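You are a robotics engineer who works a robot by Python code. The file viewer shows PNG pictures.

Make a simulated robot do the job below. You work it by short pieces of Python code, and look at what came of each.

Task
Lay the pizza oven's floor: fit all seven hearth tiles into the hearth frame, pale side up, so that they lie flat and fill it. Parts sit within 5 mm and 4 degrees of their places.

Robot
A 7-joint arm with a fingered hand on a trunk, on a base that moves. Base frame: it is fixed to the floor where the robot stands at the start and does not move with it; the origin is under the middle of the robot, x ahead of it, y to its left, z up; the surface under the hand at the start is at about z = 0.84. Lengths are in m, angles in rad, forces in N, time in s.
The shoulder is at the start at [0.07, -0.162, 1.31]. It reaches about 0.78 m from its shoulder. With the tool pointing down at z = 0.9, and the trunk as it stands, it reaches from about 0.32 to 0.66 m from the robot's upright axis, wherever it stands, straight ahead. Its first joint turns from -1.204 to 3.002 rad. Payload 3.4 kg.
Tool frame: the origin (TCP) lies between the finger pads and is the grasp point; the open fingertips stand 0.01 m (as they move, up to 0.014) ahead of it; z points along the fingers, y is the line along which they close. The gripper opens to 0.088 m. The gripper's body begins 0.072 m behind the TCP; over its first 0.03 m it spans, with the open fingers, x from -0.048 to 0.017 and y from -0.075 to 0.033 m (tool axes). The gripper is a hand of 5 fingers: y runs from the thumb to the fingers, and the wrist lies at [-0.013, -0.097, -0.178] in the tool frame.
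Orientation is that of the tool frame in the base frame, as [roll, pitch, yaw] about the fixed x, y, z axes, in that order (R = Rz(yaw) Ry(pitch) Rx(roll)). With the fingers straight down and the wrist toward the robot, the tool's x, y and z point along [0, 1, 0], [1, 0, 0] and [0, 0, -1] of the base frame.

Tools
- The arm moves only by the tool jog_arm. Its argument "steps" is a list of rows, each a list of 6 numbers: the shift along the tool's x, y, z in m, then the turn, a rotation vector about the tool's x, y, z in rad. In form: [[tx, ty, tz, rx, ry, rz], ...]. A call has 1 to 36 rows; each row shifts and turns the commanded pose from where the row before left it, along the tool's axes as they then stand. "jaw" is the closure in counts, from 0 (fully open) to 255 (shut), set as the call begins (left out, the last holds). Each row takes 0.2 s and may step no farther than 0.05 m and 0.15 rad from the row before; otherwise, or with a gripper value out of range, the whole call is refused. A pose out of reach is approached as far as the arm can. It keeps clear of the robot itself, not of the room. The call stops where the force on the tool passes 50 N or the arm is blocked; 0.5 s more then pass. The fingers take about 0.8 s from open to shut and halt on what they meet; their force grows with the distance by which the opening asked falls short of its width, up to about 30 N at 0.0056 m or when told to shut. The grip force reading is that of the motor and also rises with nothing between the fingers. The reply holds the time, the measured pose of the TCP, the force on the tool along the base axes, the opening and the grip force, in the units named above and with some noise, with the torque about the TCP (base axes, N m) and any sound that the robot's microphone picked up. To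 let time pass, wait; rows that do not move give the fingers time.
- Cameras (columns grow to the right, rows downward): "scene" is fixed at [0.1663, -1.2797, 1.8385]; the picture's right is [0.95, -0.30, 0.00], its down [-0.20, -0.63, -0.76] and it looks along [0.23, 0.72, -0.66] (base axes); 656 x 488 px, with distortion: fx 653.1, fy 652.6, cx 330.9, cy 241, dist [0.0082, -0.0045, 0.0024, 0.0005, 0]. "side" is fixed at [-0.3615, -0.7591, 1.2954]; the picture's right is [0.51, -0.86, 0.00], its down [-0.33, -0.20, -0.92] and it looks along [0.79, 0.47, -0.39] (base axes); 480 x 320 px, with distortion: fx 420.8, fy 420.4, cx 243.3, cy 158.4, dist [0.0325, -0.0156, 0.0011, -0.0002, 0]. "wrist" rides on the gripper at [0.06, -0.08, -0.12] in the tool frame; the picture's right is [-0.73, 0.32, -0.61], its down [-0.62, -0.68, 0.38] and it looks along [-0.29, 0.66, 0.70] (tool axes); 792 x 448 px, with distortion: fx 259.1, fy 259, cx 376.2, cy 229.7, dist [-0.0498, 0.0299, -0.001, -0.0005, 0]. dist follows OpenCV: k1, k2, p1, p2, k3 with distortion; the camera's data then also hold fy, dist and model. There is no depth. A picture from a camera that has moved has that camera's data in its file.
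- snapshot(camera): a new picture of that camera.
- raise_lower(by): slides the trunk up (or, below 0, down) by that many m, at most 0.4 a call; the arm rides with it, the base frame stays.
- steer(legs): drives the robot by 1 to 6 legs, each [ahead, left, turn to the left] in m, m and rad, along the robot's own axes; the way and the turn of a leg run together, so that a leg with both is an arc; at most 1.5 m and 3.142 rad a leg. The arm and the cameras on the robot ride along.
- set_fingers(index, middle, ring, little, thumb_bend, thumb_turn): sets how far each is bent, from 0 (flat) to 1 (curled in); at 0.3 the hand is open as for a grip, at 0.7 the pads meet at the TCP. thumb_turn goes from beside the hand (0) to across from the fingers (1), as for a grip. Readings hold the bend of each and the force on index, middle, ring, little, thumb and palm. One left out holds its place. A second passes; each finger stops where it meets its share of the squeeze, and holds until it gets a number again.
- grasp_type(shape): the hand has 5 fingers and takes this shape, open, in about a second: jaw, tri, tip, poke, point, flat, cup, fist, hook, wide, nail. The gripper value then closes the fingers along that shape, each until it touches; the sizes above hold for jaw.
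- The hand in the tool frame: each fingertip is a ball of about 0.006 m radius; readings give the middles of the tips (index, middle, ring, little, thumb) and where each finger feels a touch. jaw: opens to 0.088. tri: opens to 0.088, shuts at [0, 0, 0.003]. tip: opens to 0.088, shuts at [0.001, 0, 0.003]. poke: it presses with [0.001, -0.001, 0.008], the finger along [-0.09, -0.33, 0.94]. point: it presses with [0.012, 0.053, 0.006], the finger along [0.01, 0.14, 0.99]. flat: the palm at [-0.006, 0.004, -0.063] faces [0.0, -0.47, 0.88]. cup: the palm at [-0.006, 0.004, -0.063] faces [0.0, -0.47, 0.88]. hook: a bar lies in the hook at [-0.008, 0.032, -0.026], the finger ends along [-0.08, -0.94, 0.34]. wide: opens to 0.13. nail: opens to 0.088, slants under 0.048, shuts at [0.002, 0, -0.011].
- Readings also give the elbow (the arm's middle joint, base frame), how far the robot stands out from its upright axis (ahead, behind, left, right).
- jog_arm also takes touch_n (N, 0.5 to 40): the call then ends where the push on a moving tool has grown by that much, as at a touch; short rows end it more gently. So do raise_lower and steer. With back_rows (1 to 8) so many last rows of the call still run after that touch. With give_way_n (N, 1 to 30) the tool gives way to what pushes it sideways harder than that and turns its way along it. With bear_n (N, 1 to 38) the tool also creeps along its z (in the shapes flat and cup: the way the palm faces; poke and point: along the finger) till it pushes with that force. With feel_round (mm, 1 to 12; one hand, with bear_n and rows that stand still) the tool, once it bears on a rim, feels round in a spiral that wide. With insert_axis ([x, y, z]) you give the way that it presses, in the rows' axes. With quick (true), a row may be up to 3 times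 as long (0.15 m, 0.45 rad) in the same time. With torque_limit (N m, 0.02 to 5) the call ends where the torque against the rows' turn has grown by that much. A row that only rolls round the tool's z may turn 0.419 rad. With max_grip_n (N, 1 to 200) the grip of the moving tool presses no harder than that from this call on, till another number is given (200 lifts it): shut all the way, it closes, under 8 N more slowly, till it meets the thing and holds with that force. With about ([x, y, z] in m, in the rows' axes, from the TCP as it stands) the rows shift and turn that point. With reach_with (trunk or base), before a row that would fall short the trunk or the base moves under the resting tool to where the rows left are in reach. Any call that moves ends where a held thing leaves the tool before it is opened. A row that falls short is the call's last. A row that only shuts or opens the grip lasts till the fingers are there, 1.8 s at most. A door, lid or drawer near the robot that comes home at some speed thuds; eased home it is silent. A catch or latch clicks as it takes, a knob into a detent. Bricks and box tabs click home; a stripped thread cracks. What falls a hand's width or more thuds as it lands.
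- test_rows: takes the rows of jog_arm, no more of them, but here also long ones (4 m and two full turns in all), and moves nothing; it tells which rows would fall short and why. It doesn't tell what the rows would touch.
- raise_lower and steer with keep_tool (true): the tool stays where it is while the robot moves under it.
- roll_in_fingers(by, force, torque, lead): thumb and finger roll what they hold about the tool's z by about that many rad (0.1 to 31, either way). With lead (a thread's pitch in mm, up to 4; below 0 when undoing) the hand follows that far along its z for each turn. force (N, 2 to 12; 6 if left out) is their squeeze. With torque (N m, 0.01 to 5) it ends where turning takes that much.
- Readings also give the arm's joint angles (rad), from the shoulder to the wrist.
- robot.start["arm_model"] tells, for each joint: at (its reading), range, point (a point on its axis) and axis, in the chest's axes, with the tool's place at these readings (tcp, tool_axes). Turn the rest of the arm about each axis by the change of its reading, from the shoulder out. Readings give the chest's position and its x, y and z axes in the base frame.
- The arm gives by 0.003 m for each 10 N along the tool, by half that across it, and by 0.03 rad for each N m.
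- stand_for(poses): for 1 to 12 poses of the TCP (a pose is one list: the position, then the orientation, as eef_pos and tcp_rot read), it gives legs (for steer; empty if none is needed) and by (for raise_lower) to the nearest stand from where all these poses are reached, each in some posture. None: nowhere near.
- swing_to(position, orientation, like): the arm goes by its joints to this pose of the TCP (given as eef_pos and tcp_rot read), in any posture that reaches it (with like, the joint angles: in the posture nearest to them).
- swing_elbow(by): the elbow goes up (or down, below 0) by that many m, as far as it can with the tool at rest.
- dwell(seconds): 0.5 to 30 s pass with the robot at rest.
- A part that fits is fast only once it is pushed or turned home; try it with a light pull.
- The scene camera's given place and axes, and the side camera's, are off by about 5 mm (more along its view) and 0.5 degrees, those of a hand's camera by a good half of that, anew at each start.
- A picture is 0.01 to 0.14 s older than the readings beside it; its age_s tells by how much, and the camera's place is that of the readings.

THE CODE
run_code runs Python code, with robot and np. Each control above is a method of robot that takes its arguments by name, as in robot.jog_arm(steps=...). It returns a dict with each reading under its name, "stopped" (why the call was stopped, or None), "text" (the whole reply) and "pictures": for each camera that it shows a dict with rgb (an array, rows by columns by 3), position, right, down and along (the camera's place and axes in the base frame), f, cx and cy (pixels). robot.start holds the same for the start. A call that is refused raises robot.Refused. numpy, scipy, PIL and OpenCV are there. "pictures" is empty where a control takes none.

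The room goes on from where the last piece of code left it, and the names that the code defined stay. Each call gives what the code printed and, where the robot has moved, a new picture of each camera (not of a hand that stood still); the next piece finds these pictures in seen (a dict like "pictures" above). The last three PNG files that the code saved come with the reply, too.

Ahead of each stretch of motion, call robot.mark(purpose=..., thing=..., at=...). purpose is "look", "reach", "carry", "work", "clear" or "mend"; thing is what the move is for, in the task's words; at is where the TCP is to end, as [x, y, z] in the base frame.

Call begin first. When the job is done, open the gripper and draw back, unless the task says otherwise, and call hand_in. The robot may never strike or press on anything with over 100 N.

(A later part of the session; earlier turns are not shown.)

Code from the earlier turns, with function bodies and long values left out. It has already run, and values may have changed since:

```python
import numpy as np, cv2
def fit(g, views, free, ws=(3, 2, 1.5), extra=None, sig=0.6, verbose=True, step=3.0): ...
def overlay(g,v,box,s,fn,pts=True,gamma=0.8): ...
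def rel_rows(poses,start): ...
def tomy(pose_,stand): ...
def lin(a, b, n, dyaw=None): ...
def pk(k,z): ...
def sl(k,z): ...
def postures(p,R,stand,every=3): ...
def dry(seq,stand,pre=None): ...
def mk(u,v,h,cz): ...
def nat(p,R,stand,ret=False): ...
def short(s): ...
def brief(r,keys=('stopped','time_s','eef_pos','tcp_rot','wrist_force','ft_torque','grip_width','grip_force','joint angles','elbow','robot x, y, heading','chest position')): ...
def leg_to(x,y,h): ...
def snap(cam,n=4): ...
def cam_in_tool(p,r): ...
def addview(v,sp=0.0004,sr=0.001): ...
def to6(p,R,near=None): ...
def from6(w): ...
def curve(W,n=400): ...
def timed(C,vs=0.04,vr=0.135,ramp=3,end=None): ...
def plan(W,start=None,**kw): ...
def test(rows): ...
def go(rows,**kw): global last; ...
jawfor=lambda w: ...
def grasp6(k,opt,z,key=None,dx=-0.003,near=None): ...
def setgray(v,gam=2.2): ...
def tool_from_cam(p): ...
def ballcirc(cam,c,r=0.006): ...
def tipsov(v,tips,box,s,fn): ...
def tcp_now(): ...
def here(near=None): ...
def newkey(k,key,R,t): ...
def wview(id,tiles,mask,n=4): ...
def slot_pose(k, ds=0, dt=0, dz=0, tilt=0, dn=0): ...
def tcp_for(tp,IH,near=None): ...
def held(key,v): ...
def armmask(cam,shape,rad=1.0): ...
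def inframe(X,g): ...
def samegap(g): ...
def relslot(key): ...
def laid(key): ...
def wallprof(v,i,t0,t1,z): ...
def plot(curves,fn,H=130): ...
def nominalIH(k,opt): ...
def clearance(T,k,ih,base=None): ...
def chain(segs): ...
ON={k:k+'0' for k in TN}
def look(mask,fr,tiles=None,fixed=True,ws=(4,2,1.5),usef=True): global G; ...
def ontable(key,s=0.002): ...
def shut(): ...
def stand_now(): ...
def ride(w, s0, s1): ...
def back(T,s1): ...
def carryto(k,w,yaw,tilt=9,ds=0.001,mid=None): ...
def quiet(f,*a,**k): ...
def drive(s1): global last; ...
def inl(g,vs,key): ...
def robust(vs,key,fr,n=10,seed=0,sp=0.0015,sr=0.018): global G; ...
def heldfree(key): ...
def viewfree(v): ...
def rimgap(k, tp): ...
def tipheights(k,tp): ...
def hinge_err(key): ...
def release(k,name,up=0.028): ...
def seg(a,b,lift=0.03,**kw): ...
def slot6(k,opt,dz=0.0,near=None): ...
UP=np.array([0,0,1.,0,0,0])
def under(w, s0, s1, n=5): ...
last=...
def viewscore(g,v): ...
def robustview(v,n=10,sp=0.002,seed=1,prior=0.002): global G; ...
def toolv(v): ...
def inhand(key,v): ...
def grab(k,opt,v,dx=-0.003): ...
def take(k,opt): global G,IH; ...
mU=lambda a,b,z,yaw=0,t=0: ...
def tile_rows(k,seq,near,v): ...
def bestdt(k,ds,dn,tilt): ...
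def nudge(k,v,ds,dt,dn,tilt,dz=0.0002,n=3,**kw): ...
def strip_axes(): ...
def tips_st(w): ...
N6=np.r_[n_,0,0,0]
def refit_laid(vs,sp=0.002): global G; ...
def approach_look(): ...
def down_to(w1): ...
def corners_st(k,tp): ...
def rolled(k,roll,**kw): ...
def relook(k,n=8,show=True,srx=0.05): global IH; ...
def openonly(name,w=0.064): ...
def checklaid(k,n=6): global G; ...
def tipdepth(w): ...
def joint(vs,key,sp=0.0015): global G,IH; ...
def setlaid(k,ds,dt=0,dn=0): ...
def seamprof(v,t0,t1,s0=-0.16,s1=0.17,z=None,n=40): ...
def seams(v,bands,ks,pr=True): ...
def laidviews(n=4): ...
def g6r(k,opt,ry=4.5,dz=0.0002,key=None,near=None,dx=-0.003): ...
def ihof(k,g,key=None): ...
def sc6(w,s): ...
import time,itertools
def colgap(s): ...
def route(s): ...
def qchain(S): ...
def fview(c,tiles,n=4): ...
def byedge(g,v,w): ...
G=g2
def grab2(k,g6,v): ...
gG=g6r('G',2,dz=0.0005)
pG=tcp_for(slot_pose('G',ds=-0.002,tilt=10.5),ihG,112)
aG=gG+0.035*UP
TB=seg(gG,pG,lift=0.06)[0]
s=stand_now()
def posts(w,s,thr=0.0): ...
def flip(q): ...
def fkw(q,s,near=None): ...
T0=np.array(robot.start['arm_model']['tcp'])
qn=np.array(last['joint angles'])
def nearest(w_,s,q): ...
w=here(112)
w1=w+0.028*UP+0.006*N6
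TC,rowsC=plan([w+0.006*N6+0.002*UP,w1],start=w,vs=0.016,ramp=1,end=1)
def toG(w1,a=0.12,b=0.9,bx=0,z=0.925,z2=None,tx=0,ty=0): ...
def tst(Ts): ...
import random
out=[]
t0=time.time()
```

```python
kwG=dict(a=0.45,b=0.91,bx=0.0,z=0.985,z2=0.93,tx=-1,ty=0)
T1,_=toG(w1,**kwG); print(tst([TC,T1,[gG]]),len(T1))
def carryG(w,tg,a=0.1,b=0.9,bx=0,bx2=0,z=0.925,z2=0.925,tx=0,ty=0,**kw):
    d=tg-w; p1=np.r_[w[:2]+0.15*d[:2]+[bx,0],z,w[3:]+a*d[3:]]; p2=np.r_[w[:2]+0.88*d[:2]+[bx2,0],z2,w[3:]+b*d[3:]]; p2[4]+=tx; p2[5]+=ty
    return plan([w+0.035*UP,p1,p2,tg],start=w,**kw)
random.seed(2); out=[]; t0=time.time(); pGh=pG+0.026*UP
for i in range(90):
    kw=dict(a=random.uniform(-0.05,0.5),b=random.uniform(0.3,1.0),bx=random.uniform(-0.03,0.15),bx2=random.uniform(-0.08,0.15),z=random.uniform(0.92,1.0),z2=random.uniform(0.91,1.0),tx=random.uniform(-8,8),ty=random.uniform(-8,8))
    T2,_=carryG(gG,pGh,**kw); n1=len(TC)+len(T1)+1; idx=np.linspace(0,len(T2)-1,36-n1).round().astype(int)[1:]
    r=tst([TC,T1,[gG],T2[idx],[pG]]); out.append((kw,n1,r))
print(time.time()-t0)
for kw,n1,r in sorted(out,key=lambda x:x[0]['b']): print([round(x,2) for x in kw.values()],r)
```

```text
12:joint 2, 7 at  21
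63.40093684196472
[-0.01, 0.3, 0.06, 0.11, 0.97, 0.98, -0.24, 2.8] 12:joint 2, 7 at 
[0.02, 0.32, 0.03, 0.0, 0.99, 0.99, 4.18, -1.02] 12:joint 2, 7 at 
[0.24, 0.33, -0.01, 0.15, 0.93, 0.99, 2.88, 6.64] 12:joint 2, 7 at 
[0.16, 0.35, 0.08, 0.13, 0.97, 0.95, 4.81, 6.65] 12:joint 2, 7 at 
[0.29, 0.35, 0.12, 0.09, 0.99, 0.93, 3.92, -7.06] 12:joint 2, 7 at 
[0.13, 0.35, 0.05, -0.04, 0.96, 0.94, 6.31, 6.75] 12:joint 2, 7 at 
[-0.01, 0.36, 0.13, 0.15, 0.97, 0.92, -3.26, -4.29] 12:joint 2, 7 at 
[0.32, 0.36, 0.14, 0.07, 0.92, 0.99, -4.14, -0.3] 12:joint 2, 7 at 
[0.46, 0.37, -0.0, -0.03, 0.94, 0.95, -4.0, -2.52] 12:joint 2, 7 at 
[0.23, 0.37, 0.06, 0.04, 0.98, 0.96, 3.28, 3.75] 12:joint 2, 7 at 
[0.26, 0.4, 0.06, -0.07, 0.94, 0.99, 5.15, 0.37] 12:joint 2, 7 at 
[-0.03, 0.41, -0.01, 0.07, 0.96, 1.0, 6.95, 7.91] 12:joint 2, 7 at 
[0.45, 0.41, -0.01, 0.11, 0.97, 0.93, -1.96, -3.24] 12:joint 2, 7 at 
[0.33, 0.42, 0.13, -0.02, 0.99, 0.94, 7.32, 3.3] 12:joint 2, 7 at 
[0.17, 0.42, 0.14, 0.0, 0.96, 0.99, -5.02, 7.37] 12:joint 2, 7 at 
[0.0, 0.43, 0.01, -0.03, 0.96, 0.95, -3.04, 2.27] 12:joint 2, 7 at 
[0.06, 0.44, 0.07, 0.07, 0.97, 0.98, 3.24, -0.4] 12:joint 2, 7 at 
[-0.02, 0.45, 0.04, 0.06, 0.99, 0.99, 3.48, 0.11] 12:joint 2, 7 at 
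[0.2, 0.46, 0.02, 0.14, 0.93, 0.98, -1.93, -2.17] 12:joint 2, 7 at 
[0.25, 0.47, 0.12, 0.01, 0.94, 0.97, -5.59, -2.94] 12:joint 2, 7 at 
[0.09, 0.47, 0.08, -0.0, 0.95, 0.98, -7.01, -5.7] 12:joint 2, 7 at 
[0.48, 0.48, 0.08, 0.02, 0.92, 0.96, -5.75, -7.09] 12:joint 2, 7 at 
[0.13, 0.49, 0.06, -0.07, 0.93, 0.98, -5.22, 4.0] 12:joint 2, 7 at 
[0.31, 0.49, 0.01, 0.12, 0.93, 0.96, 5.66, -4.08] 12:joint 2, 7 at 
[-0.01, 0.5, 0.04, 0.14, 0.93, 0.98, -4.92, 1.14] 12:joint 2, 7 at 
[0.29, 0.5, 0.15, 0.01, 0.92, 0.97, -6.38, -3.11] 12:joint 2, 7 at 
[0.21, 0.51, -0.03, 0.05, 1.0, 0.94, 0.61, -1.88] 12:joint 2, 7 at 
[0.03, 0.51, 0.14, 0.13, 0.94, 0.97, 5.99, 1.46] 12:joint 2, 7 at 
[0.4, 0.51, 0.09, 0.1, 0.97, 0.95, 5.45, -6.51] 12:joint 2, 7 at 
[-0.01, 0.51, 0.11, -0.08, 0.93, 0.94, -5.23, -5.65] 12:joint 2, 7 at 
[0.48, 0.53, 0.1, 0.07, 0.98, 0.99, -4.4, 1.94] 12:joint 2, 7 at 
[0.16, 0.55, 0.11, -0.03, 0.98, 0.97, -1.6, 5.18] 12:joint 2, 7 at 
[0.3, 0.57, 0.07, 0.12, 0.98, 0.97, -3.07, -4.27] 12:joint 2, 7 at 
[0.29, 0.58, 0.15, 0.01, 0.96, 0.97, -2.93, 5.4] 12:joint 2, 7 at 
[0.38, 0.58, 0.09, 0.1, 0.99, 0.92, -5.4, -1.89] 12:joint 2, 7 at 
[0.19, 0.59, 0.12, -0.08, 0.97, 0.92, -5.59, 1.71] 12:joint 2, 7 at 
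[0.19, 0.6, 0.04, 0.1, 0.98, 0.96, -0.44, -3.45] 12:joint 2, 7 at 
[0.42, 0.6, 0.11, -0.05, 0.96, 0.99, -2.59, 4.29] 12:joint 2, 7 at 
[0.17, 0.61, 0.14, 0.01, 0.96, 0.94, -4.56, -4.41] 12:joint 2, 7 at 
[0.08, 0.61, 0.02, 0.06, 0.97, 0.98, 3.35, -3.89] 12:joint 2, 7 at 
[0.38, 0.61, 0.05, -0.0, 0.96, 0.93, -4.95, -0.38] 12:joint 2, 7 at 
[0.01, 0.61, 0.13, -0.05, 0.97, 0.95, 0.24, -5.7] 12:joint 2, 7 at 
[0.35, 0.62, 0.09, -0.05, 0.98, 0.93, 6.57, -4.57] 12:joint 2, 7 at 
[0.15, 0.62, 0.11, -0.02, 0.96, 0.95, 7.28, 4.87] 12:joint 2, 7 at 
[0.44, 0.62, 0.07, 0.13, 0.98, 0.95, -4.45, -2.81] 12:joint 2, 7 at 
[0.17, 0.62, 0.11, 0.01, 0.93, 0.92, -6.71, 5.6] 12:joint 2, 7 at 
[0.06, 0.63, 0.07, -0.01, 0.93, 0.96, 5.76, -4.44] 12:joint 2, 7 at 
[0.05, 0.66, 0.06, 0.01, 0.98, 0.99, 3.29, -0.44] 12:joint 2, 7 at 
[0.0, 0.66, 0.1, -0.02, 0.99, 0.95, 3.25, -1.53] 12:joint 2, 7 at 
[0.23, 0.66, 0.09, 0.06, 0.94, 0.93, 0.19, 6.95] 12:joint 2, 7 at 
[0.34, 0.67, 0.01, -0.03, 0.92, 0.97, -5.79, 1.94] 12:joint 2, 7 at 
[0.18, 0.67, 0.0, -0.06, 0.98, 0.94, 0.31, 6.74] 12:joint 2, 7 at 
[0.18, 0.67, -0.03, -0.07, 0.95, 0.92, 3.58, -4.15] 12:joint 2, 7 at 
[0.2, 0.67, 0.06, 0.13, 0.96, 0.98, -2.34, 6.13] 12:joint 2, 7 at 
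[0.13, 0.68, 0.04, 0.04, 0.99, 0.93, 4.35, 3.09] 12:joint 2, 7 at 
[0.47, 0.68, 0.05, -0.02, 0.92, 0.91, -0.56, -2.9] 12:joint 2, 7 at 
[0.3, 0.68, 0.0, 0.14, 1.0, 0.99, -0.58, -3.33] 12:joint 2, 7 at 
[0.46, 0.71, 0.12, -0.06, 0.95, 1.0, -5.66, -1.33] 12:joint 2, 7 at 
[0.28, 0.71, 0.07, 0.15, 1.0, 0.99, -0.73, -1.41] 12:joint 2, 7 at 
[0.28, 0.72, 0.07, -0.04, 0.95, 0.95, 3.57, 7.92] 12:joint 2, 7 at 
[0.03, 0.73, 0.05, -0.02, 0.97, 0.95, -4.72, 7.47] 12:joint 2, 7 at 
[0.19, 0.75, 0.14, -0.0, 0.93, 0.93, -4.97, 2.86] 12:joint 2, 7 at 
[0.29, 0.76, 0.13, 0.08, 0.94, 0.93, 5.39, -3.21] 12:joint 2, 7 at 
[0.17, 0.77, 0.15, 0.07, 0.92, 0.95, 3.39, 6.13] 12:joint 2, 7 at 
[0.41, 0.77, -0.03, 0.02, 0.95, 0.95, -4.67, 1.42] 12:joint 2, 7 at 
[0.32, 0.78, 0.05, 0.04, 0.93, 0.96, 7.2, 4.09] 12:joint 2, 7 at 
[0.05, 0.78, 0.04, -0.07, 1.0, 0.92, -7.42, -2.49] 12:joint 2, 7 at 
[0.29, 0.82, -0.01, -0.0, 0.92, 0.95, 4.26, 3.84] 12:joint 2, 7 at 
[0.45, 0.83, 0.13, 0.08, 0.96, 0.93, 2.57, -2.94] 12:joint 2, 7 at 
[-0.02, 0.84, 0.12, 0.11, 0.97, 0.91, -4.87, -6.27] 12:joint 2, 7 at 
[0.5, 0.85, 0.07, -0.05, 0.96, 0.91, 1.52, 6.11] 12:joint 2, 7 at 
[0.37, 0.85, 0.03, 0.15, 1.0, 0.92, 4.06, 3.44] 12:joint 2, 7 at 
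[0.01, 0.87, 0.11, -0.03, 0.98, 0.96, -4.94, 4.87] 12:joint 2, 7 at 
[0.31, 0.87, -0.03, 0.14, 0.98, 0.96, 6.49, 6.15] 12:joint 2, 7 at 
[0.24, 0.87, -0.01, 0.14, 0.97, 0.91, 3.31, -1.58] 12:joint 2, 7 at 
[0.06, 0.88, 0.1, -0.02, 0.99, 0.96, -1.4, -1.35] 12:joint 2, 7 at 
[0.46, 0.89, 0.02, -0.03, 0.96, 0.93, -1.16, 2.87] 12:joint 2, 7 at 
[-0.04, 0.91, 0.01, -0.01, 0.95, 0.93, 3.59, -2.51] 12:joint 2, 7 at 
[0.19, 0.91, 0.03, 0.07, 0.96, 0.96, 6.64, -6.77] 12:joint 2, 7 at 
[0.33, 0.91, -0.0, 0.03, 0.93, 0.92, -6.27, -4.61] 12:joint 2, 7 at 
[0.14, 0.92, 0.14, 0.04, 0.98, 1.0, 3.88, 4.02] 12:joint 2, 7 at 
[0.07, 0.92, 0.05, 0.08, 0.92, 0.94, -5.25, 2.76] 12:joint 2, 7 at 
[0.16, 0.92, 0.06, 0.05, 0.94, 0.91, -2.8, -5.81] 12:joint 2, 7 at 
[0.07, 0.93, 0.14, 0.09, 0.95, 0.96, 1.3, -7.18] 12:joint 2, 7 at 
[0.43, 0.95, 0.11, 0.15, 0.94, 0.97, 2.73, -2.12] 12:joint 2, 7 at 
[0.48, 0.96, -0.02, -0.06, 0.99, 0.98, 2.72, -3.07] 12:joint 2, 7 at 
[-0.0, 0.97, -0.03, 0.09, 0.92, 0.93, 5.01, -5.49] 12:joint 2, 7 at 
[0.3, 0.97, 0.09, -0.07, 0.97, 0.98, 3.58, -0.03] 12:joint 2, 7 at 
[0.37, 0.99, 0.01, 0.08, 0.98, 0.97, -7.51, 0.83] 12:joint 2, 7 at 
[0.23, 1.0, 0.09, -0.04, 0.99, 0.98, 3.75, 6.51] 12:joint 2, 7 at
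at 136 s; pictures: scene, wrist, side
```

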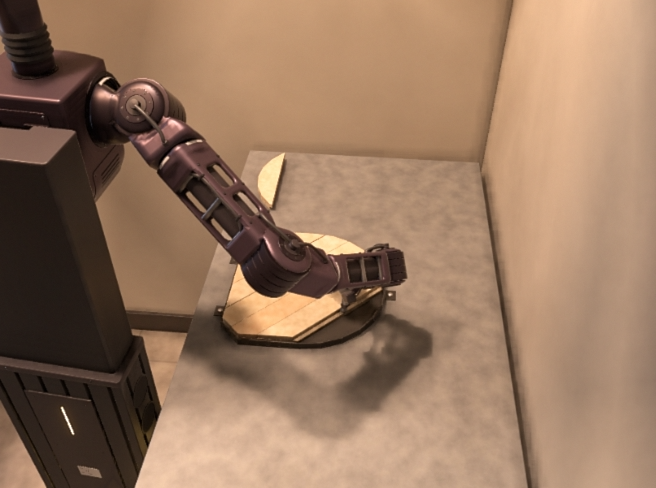

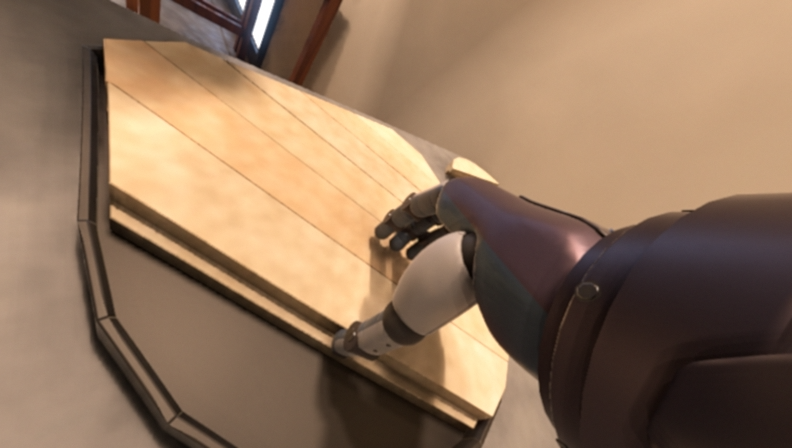

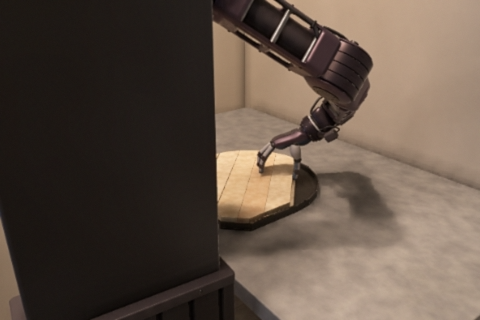

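```python
random.seed(1); KW=[]
for i in range(120): KW.append(dict(a=random.uniform(0.15,0.7),b=random.uniform(0.85,1.0),bx=random.uniform(-0.08,0.1),z=random.uniform(0.93,1.0),z2=0.93,tx=random.uniform(-6,12),ty=random.uniform(-12,8)))
kwG=[k for k in KW if abs(k['a']-0.54)<0.006 and abs(k['tx']+1.82)<0.006][0]
T1,_=toG(w1,**kwG); r=tst([TC,T1,[gG]]); print(r,len(T1)); assert r=='ok'
random.seed(2); out=[]; t0=time.time()
for i in range(70):
    kw=dict(a=random.uniform(-0.05,0.5),b=random.uniform(0.3,1.0),bx=random.uniform(-0.03,0.15),bx2=random.uniform(-0.08,0.15),z=random.uniform(0.92,1.0),z2=random.uniform(0.91,1.0),tx=random.uniform(-8,8),ty=random.uniform(-8,8))
    T2,_=carryG(gG,pGh,**kw); n1=len(TC)+len(T1)+1; idx=np.linspace(0,len(T2)-1,36-n1).round().astype(int)[1:]
    r=tst([TC,T1,[gG],T2[idx],[pG]]); out.append((kw,n1,r))
print(time.time()-t0)
for kw,n1,r in sorted(out,key=lambda x:x[0]['b']): print([round(x,2) for x in kw.values()],r)
```

```text
ok 22
44.53197741508484
[-0.01, 0.3, 0.06, 0.11, 0.97, 0.98, -0.24, 2.8] 36:joint 3, 6 at 
[0.02, 0.32, 0.03, 0.0, 0.99, 0.99, 4.18, -1.02] 36:joint 3, 6 at 
[0.24, 0.33, -0.01, 0.15, 0.93, 0.99, 2.88, 6.64] ok
[0.29, 0.35, 0.12, 0.09, 0.99, 0.93, 3.92, -7.06] 36:joint 3, 6 at 
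[0.13, 0.35, 0.05, -0.04, 0.96, 0.94, 6.31, 6.75] 36:joint 3, 6 at 
[-0.01, 0.36, 0.13, 0.15, 0.97, 0.92, -3.26, -4.29] 36:joint 3, 6 at 
[0.32, 0.36, 0.14, 0.07, 0.92, 0.99, -4.14, -0.3] 36:joint 3, 6 at 
[0.46, 0.37, -0.0, -0.03, 0.94, 0.95, -4.0, -2.52] 36:joint 3, 6 at 
[0.26, 0.4, 0.06, -0.07, 0.94, 0.99, 5.15, 0.37] 36:joint 3, 6 at 
[-0.03, 0.41, -0.01, 0.07, 0.96, 1.0, 6.95, 7.91] ok
[0.33, 0.42, 0.13, -0.02, 0.99, 0.94, 7.32, 3.3] 36:joint 3, 6 at 
[0.17, 0.42, 0.14, 0.0, 0.96, 0.99, -5.02, 7.37] 36:joint 3, 6 at 
[0.0, 0.43, 0.01, -0.03, 0.96, 0.95, -3.04, 2.27] 36:joint 3, 6 at 
[-0.02, 0.45, 0.04, 0.06, 0.99, 0.99, 3.48, 0.11] ok
[0.2, 0.46, 0.02, 0.14, 0.93, 0.98, -1.93, -2.17] 36:joint 3, 6 at 
[0.25, 0.47, 0.12, 0.01, 0.94, 0.97, -5.59, -2.94] 36:joint 3, 6 at 
[0.09, 0.47, 0.08, -0.0, 0.95, 0.98, -7.01, -5.7] 36:joint 3, 6 at 
[0.48, 0.48, 0.08, 0.02, 0.92, 0.96, -5.75, -7.09] 36:joint 3, 6 at 
[0.13, 0.49, 0.06, -0.07, 0.93, 0.98, -5.22, 4.0] 36:joint 3, 6 at 
[0.31, 0.49, 0.01, 0.12, 0.93, 0.96, 5.66, -4.08] ok
[-0.01, 0.5, 0.04, 0.14, 0.93, 0.98, -4.92, 1.14] 36:joint 3, 6 at 
[0.29, 0.5, 0.15, 0.01, 0.92, 0.97, -6.38, -3.11] 36:joint 3, 6 at 
[0.21, 0.51, -0.03, 0.05, 1.0, 0.94, 0.61, -1.88] 36:joint 3, 6 at 
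[0.4, 0.51, 0.09, 0.1, 0.97, 0.95, 5.45, -6.51] ok
[-0.01, 0.51, 0.11, -0.08, 0.93, 0.94, -5.23, -5.65] 33:joint 7 at its
[0.48, 0.53, 0.1, 0.07, 0.98, 0.99, -4.4, 1.94] ok
[0.16, 0.55, 0.11, -0.03, 0.98, 0.97, -1.6, 5.18] 36:joint 3, 6 at 
[0.3, 0.57, 0.07, 0.12, 0.98, 0.97, -3.07, -4.27] ok
[0.29, 0.58, 0.15, 0.01, 0.96, 0.97, -2.93, 5.4] 36:joint 3, 6 at 
[0.38, 0.58, 0.09, 0.1, 0.99, 0.92, -5.4, -1.89] 36:joint 3, 6 at 
[0.42, 0.6, 0.11, -0.05, 0.96, 0.99, -2.59, 4.29] 36:joint 3, 6 at 
[0.08, 0.61, 0.02, 0.06, 0.97, 0.98, 3.35, -3.89] ok
[0.01, 0.61, 0.13, -0.05, 0.97, 0.95, 0.24, -5.7] 36:joint 3, 6 at 
[0.15, 0.62, 0.11, -0.02, 0.96, 0.95, 7.28, 4.87] ok
[0.44, 0.62, 0.07, 0.13, 0.98, 0.95, -4.45, -2.81] ok
[0.17, 0.62, 0.11, 0.01, 0.93, 0.92, -6.71, 5.6] 32:joint 3, 7 at 
[0.05, 0.66, 0.06, 0.01, 0.98, 0.99, 3.29, -0.44] ok
[0.0, 0.66, 0.1, -0.02, 0.99, 0.95, 3.25, -1.53] 36:joint 3, 6 at 
[0.23, 0.66, 0.09, 0.06, 0.94, 0.93, 0.19, 6.95] 36:joint 3, 6 at 
[0.18, 0.67, 0.0, -0.06, 0.98, 0.94, 0.31, 6.74] 36:joint 3, 6 at 
[0.18, 0.67, -0.03, -0.07, 0.95, 0.92, 3.58, -4.15] 33:joint 7 at its
[0.2, 0.67, 0.06, 0.13, 0.96, 0.98, -2.34, 6.13] ok
[0.47, 0.68, 0.05, -0.02, 0.92, 0.91, -0.56, -2.9] 33:joint 7 at its
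[0.46, 0.71, 0.12, -0.06, 0.95, 1.0, -5.66, -1.33] 36:joint 3, 6 at 
[0.28, 0.71, 0.07, 0.15, 1.0, 0.99, -0.73, -1.41] ok
[0.28, 0.72, 0.07, -0.04, 0.95, 0.95, 3.57, 7.92] 36:joint 3, 6 at 
[0.03, 0.73, 0.05, -0.02, 0.97, 0.95, -4.72, 7.47] 36:joint 3, 6 at 
[0.19, 0.75, 0.14, -0.0, 0.93, 0.93, -4.97, 2.86] 32:joint 7 at its
[0.17, 0.77, 0.15, 0.07, 0.92, 0.95, 3.39, 6.13] ok
[0.41, 0.77, -0.03, 0.02, 0.95, 0.95, -4.67, 1.42] 36:joint 3, 6 at 
[0.32, 0.78, 0.05, 0.04, 0.93, 0.96, 7.2, 4.09] ok
[0.05, 0.78, 0.04, -0.07, 1.0, 0.92, -7.42, -2.49] 33:joint 7 at its
[0.29, 0.82, -0.01, -0.0, 0.92, 0.95, 4.26, 3.84] 36:joint 3, 6 at 
[0.45, 0.83, 0.13, 0.08, 0.96, 0.93, 2.57, -2.94] ok
[0.5, 0.85, 0.07, -0.05, 0.96, 0.91, 1.52, 6.11] 33:joint 7 at its
[0.37, 0.85, 0.03, 0.15, 1.0, 0.92, 4.06, 3.44] ok
[0.01, 0.87, 0.11, -0.03, 0.98, 0.96, -4.94, 4.87] 36:joint 3, 6 at 
[0.31, 0.87, -0.03, 0.14, 0.98, 0.96, 6.49, 6.15] ok
[0.46, 0.89, 0.02, -0.03, 0.96, 0.93, -1.16, 2.87] 36:joint 3, 6 at 
[0.19, 0.91, 0.03, 0.07, 0.96, 0.96, 6.64, -6.77] ok
[0.33, 0.91, -0.0, 0.03, 0.93, 0.92, -6.27, -4.61] 33:joint 7 at its
[0.14, 0.92, 0.14, 0.04, 0.98, 1.0, 3.88, 4.02] ok
[0.07, 0.92, 0.05, 0.08, 0.92, 0.94, -5.25, 2.76] 32:joint 3, 7 at 
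[0.16, 0.92, 0.06, 0.05, 0.94, 0.91, -2.8, -5.81] 33:joint 7 at its
[0.07, 0.93, 0.14, 0.09, 0.95, 0.96, 1.3, -7.18] ok
[0.43, 0.95, 0.11, 0.15, 0.94, 0.97, 2.73, -2.12] 32:the arm can't 
[0.48, 0.96, -0.02, -0.06, 0.99, 0.98, 2.72, -3.07] ok
[-0.0, 0.97, -0.03, 0.09, 0.92, 0.93, 5.01, -5.49] ok
[0.3, 0.97, 0.09, -0.07, 0.97, 0.98, 3.58, -0.03] ok
[0.23, 1.0, 0.09, -0.04, 0.99, 0.98, 3.75, 6.51] ok
at 136 s; pictures: scene, wrist, side
```

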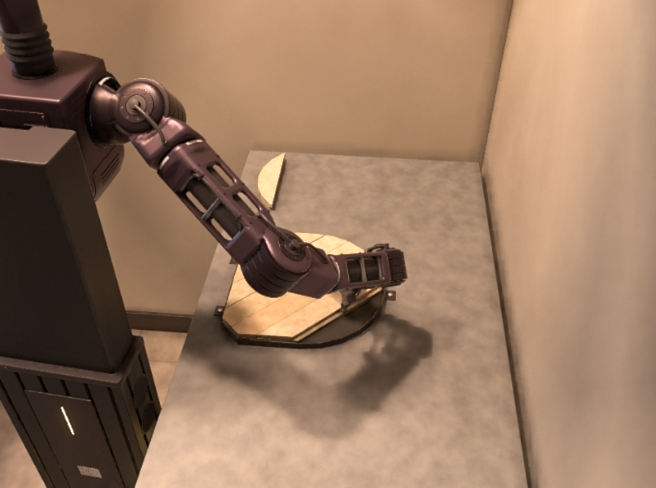

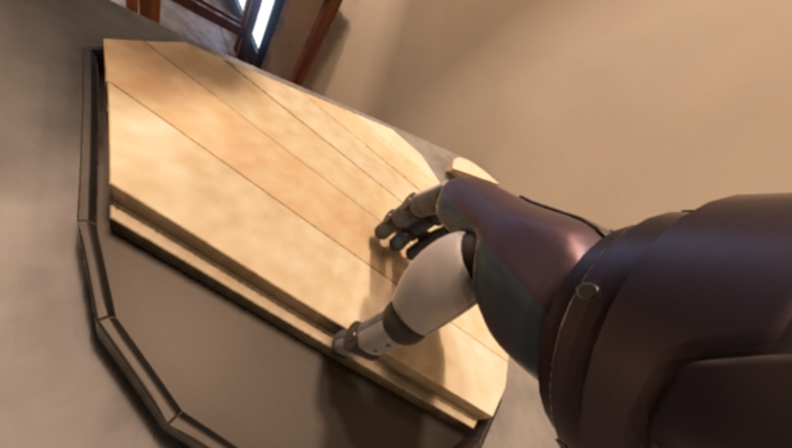

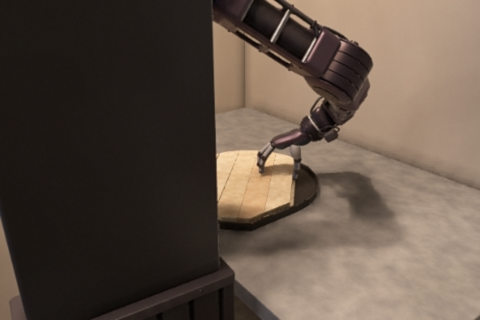

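```python
robot.mark(purpose='clear',thing='sixth hearth tile',at=[float(x) for x in w1[:3]])
go(rowsC)
w1=here(112); res_=[]
for a_ in(0.35,0.5,0.65):
    for z in(0.98,1.0,1.02):
        row=[]
        for bx in(-0.04,0,0.04):
            for ty in(-3,3):
                T1,_=toG(w1,a=a_,b=0.95,bx=bx,z=z,z2=0.93,tx=0,ty=ty); row.append(tst([T1,[gG]])[:2])
        print(a_,z,row)
```

```text
stopped None | time_s 137.1 | eef_pos [0.4627, -0.3715, 0.9016] | tcp_rot [2.943, -0.084, -2.738] | wrist_force [-0.6, -0.4, 0.1] | ft_torque [0.02, -0.05, 0.01] | grip_width 0.0649 | grip_force 0.1 | joint angles [2.218, 2.292, -2.524, 1.367, -1.035, 1.281, 1.297] | elbow [0.3215, -0.5524, 1.1842] | robot x, y, heading [0.0013, -0.3, 1.087] | chest position [-0.0031, -0.3049, 1.3187]
0.35 0.98 ['9:', 'ok', '9:', '9:', '9:', '9:']
0.35 1.0 ['9:', '9:', '9:', '9:', '9:', '9:']
0.35 1.02 ['9:', '9:', '9:', '9:', '9:', '9:']
0.5 0.98 ['ok', 'ok', '9:', '9:', '9:', '10']
0.5 1.0 ['ok', 'ok', '9:', '9:', '9:', '9:']
0.5 1.02 ['ok', 'ok', '9:', '9:', '9:', 'ok']
0.65 0.98 ['ok', 'ok', 'ok', 'ok', '10', '10']
0.65 1.0 ['ok', 'ok', 'ok', 'ok', '10', 'ok']
0.65 1.02 ['ok', 'ok', 'ok', 'ok', '10', 'ok']
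at 137 s; pictures: scene, wrist, side
```

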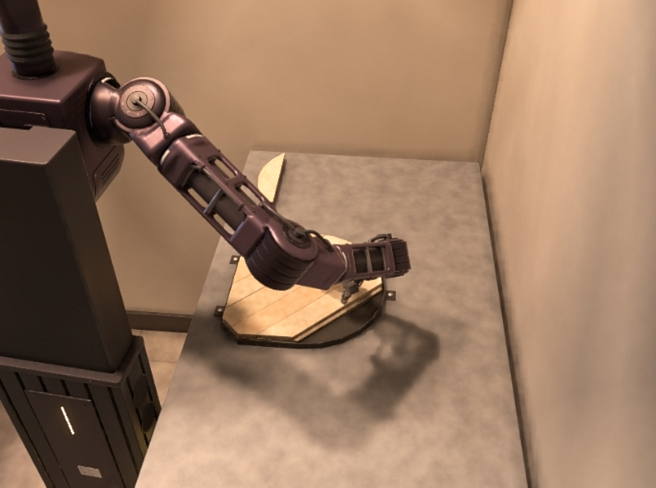

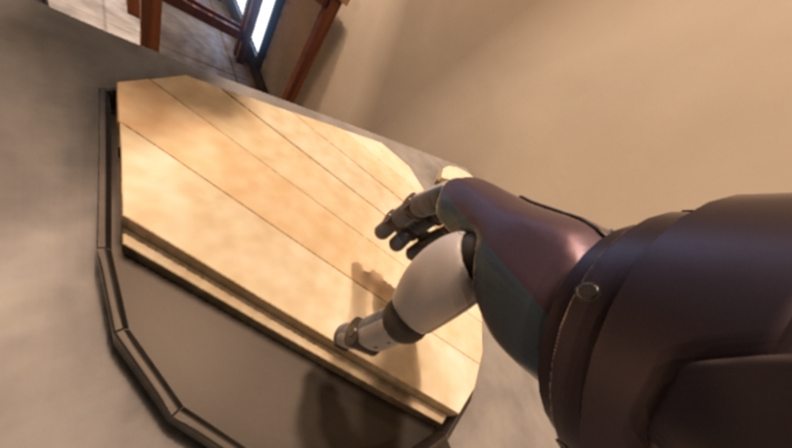

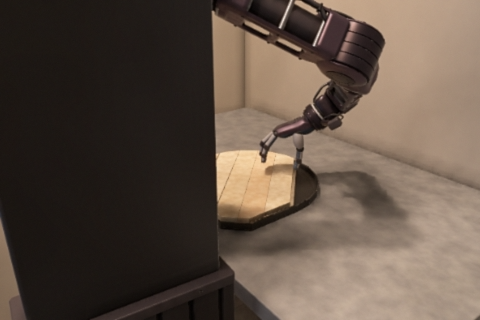

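```python
vsF=laidviews()
T1,rows1=toG(w1,a=0.65,b=0.95,bx=-0.03,z=0.985,z2=0.93,tx=0,ty=2); r=tst([T1,[gG]]); print(r,len(T1)); assert r=='ok'
robot.mark(purpose='reach',thing='seventh hearth tile',at=[float(x) for x in gG[:3]])
go(rows1,jaw=jawfor(0.068))
v=approach_look(); print((to6(*toolv(v))-aG).round(4))
```

```text
scores [338, 338, 338, 338, 338, 302] view [-0.6, -1.6, -1.2, -3.4, 1.7, -2.4]
ok 22
stopped None | time_s 143.0 | eef_pos [0.4428, 0.1052, 0.9002] | tcp_rot [-3.128, -0.079, 1.185] | wrist_force [0.6, 0.3, -0.7] | ft_torque [0.01, -0.03, 0.01] | grip_width 0.0696 | grip_force 0.0 | joint angles [1.333, 0.309, -2.119, 1.03, 1.14, -1.328, 2.489] | elbow [0.3669, -0.0939, 1.2309] | robot x, y, heading [0.0013, -0.3001, 1.087] | chest position [-0.0034, -0.3016, 1.318]
scores [151, 151, 151, 151, 151, 151, 151, 151, 151, 151] view [-0.5, -0.2, -0.8, 0.1, -0.1, -1.3]
[ 0.0003 -0.0007  0.0031  0.0777  0.2228  0.0173]
at 143 s; pictures: scene, wrist, side, a.png
```

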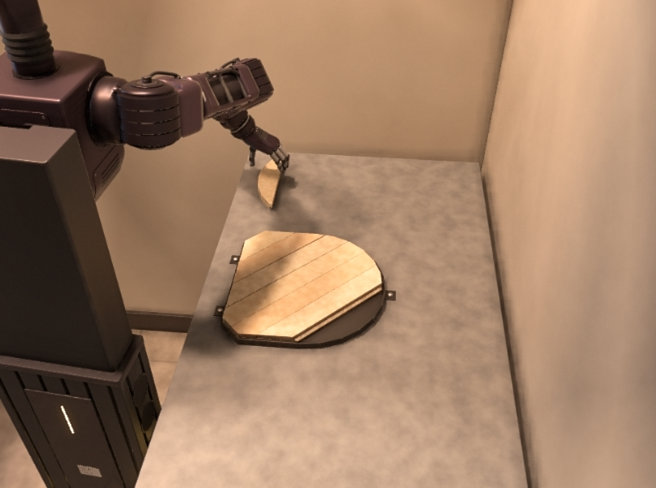

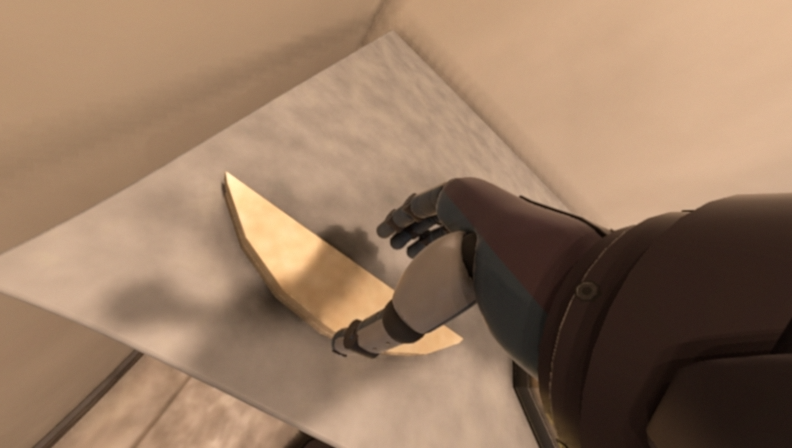

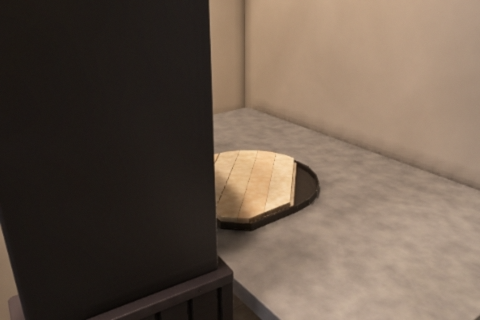

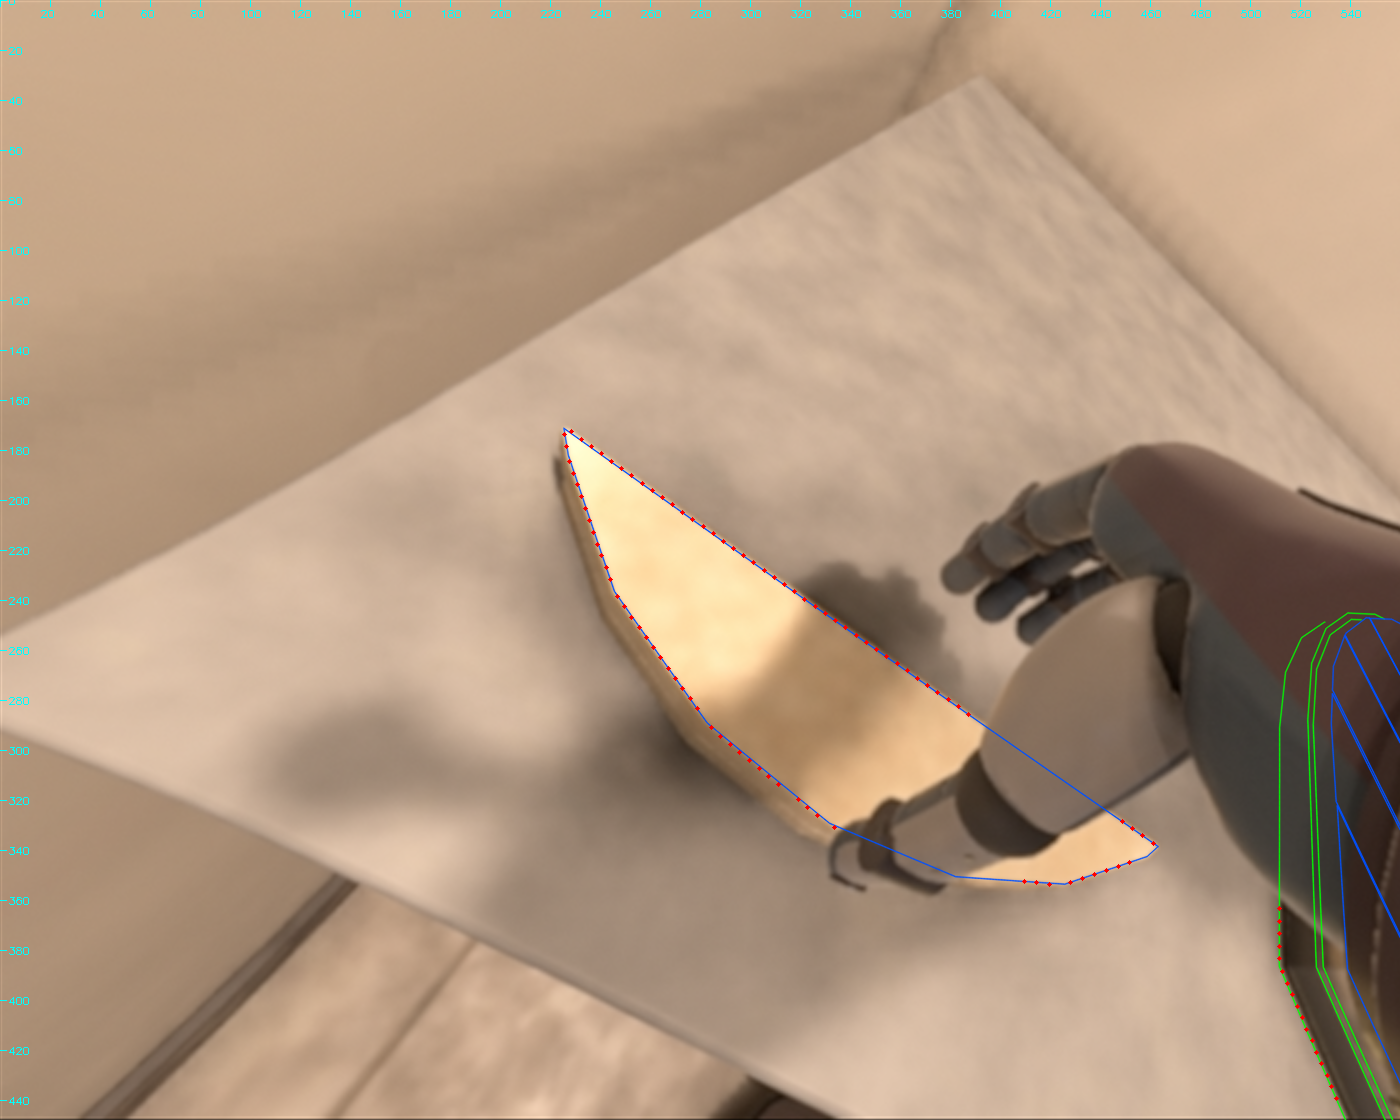

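```python
tiles=list(ON.values()); vsc=fview('sc',tiles,8); vsd=fview('sd',tiles,8)
fr={}
for t in tiles:
    if t[1]=='9': fr.update({t+'x':(G[t+'x'],0.001),t+'y':(G[t+'y'],0.001),t+'n':(G[t+'n'],.005)})
fr.update(viewfree(vsF[0]))
G,s_=fit(G,[vsF[0],vsc,vsd],fr,ws=(2.5,1.5,1.5))
for t in tiles:
    if t[1]=='9': relslot(t)
seams(vsc,[(0.06,0.11),(-0.03,0.03),(-0.11,-0.06)],'ABCDEF'); seams(vsd,[(0.06,0.11),(-0.03,0.03),(-0.11,-0.06)],'CDEF')
print(byedge(G,vsc,2))
overlay(G,vsF[0],(80,50,520,448),3.2,'a.png',gamma=0.7); overlay(G,vsc,(200,215,410,360),6.5,'b.png'); overlay(G,vsd,(215,140,330,240),11,'c.png')
```

```text
w52 450 mad 0.27; sc 221 mad 0.17; sd 80 mad 0.11; 
A9 ds,dt,dz mm [-1.1  0.1  0. ] rot(n,t,z) deg [ 0.    0.   -0.29]
B9 ds,dt,dz mm [-1.7 -0.2  0. ] rot(n,t,z) deg [ 0.    0.   -0.09]
C9 ds,dt,dz mm [-1.4  0.3  0. ] rot(n,t,z) deg [ 0.    0.   -0.17]
D9 ds,dt,dz mm [-1.6 -0.   0. ] rot(n,t,z) deg [ 0.   0.  -0.1]
E9 ds,dt,dz mm [-2.2 -0.6  0. ] rot(n,t,z) deg [ 0.    0.   -0.27]
F9 ds,dt,dz mm [-2.8  0.2  0. ] rot(n,t,z) deg [ 0.    0.   -0.09]
sc (0.06, 0.11) B-3.2|C-0.2 w4.6 d54 ; C-3.0|D-0.4 w4.2 d23 ; D-3.9|E-0.5 w4.1 d11 ; E-4.2|F-1.6 w4.1 d14
sc (-0.03, 0.03) A-3.2|B-1.1 w4.0 d13 ; B-3.5|C-0.3 w4.8 d31 ; C-3.4|D-0.6 w4.4 d32 ; D-4.1|E-0.7 w4.1 d16 ; E-4.4|F-2.1 w3.8 d18
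sc (-0.11, -0.06) B-3.6|C-0.6 w4.6 d19 ; C-3.6|D-0.5 w4.7 d27 ; D-4.1|E-0.6 w4.2 d16 ; E-4.3|F-1.8 w4.0 d17
sd (0.06, 0.11) C-3.1|D-0.5 w4.2 d19 ; D-3.6|E-0.0 w4.3 d15 ; E-4.0|F-1.8 w3.7 d19
sd (-0.03, 0.03) C-3.0|D-0.6 w4.0 d32 ; D-3.8|E-0.6 w3.9 d13 ; E-4.1|F-1.9 w3.7 d14
sd (-0.11, -0.06) C-2.9|D-0.4 w4.1 d20 ; D-3.4|E-0.4 w3.7 d16 ; E-4.2|F-1.6 w4.1 d15
{"('f', 'ob', 0)": (6, 0.05), "('f', 'ob', 1)": (6, -0.12), "('f', 'ob', 2)": (5, -0.94), "('f', 'ob', 3)": (5, -0.01), "('f', 'ot', 6)": (3, 0.07), "('f', 'ot', 7)": (4, -0.22), "('f', 'ot', 8)": (4, -0.84), "('f', 'ot', 14)": (21, -0.22), "('f', 'ob', 15)": (1, -0.07), "('f', 'ob', 16)": (19, 0.03), "('A9', 'top', 12)": (9, -0.06), "('A9', 'top', 13)": (6, -0.03), "('A9', 'top', 14)": (6, 0.13), "('B9', 'top', 11)": (2, 0.01), "('B9', 'top', 12)": (5, 0.02), "('B9', 'top', 14)": (6, 0.31), "('C9', 'top', 10)": (4, 0.01), "('C9', 'top', 11)": (1, -0.06), "('C9', 'top', 14)": (7, 0.25), "('D9', 'top', 9)": (4, -0.05), "('D9', 'top', 14)": (2, 0.04), "('D9', 'top', 15)": (3, 0.01), "('E9', 'top', 8)": (3, 0.12), "('E9', 'top', 15)": (2, -0.03), "('E9', 'top', 16)": (5, -0.2), "('F9', 'top', 6)": (2, 0.35), "('F9', 'top', 7)": (2, 0.26), "('F9', 'top', 16)": (10, 0.09), "('F9', 'top', 'l')": (34, 0.1), "('F9', 'lip', 'l')": (32, -0.1), "('G0', 'top', 1)": (3, 0.1), "('G0', 'top', 2)": (1, -0.21), "('G0', 'top', 3)": (2, -0.05), "('G0', 'top', 4)": (2, -0.2), "('G0', 'top', 5)": (3, -0.19)}
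at 143 s; pictures: a.png, b.png, c.png
```

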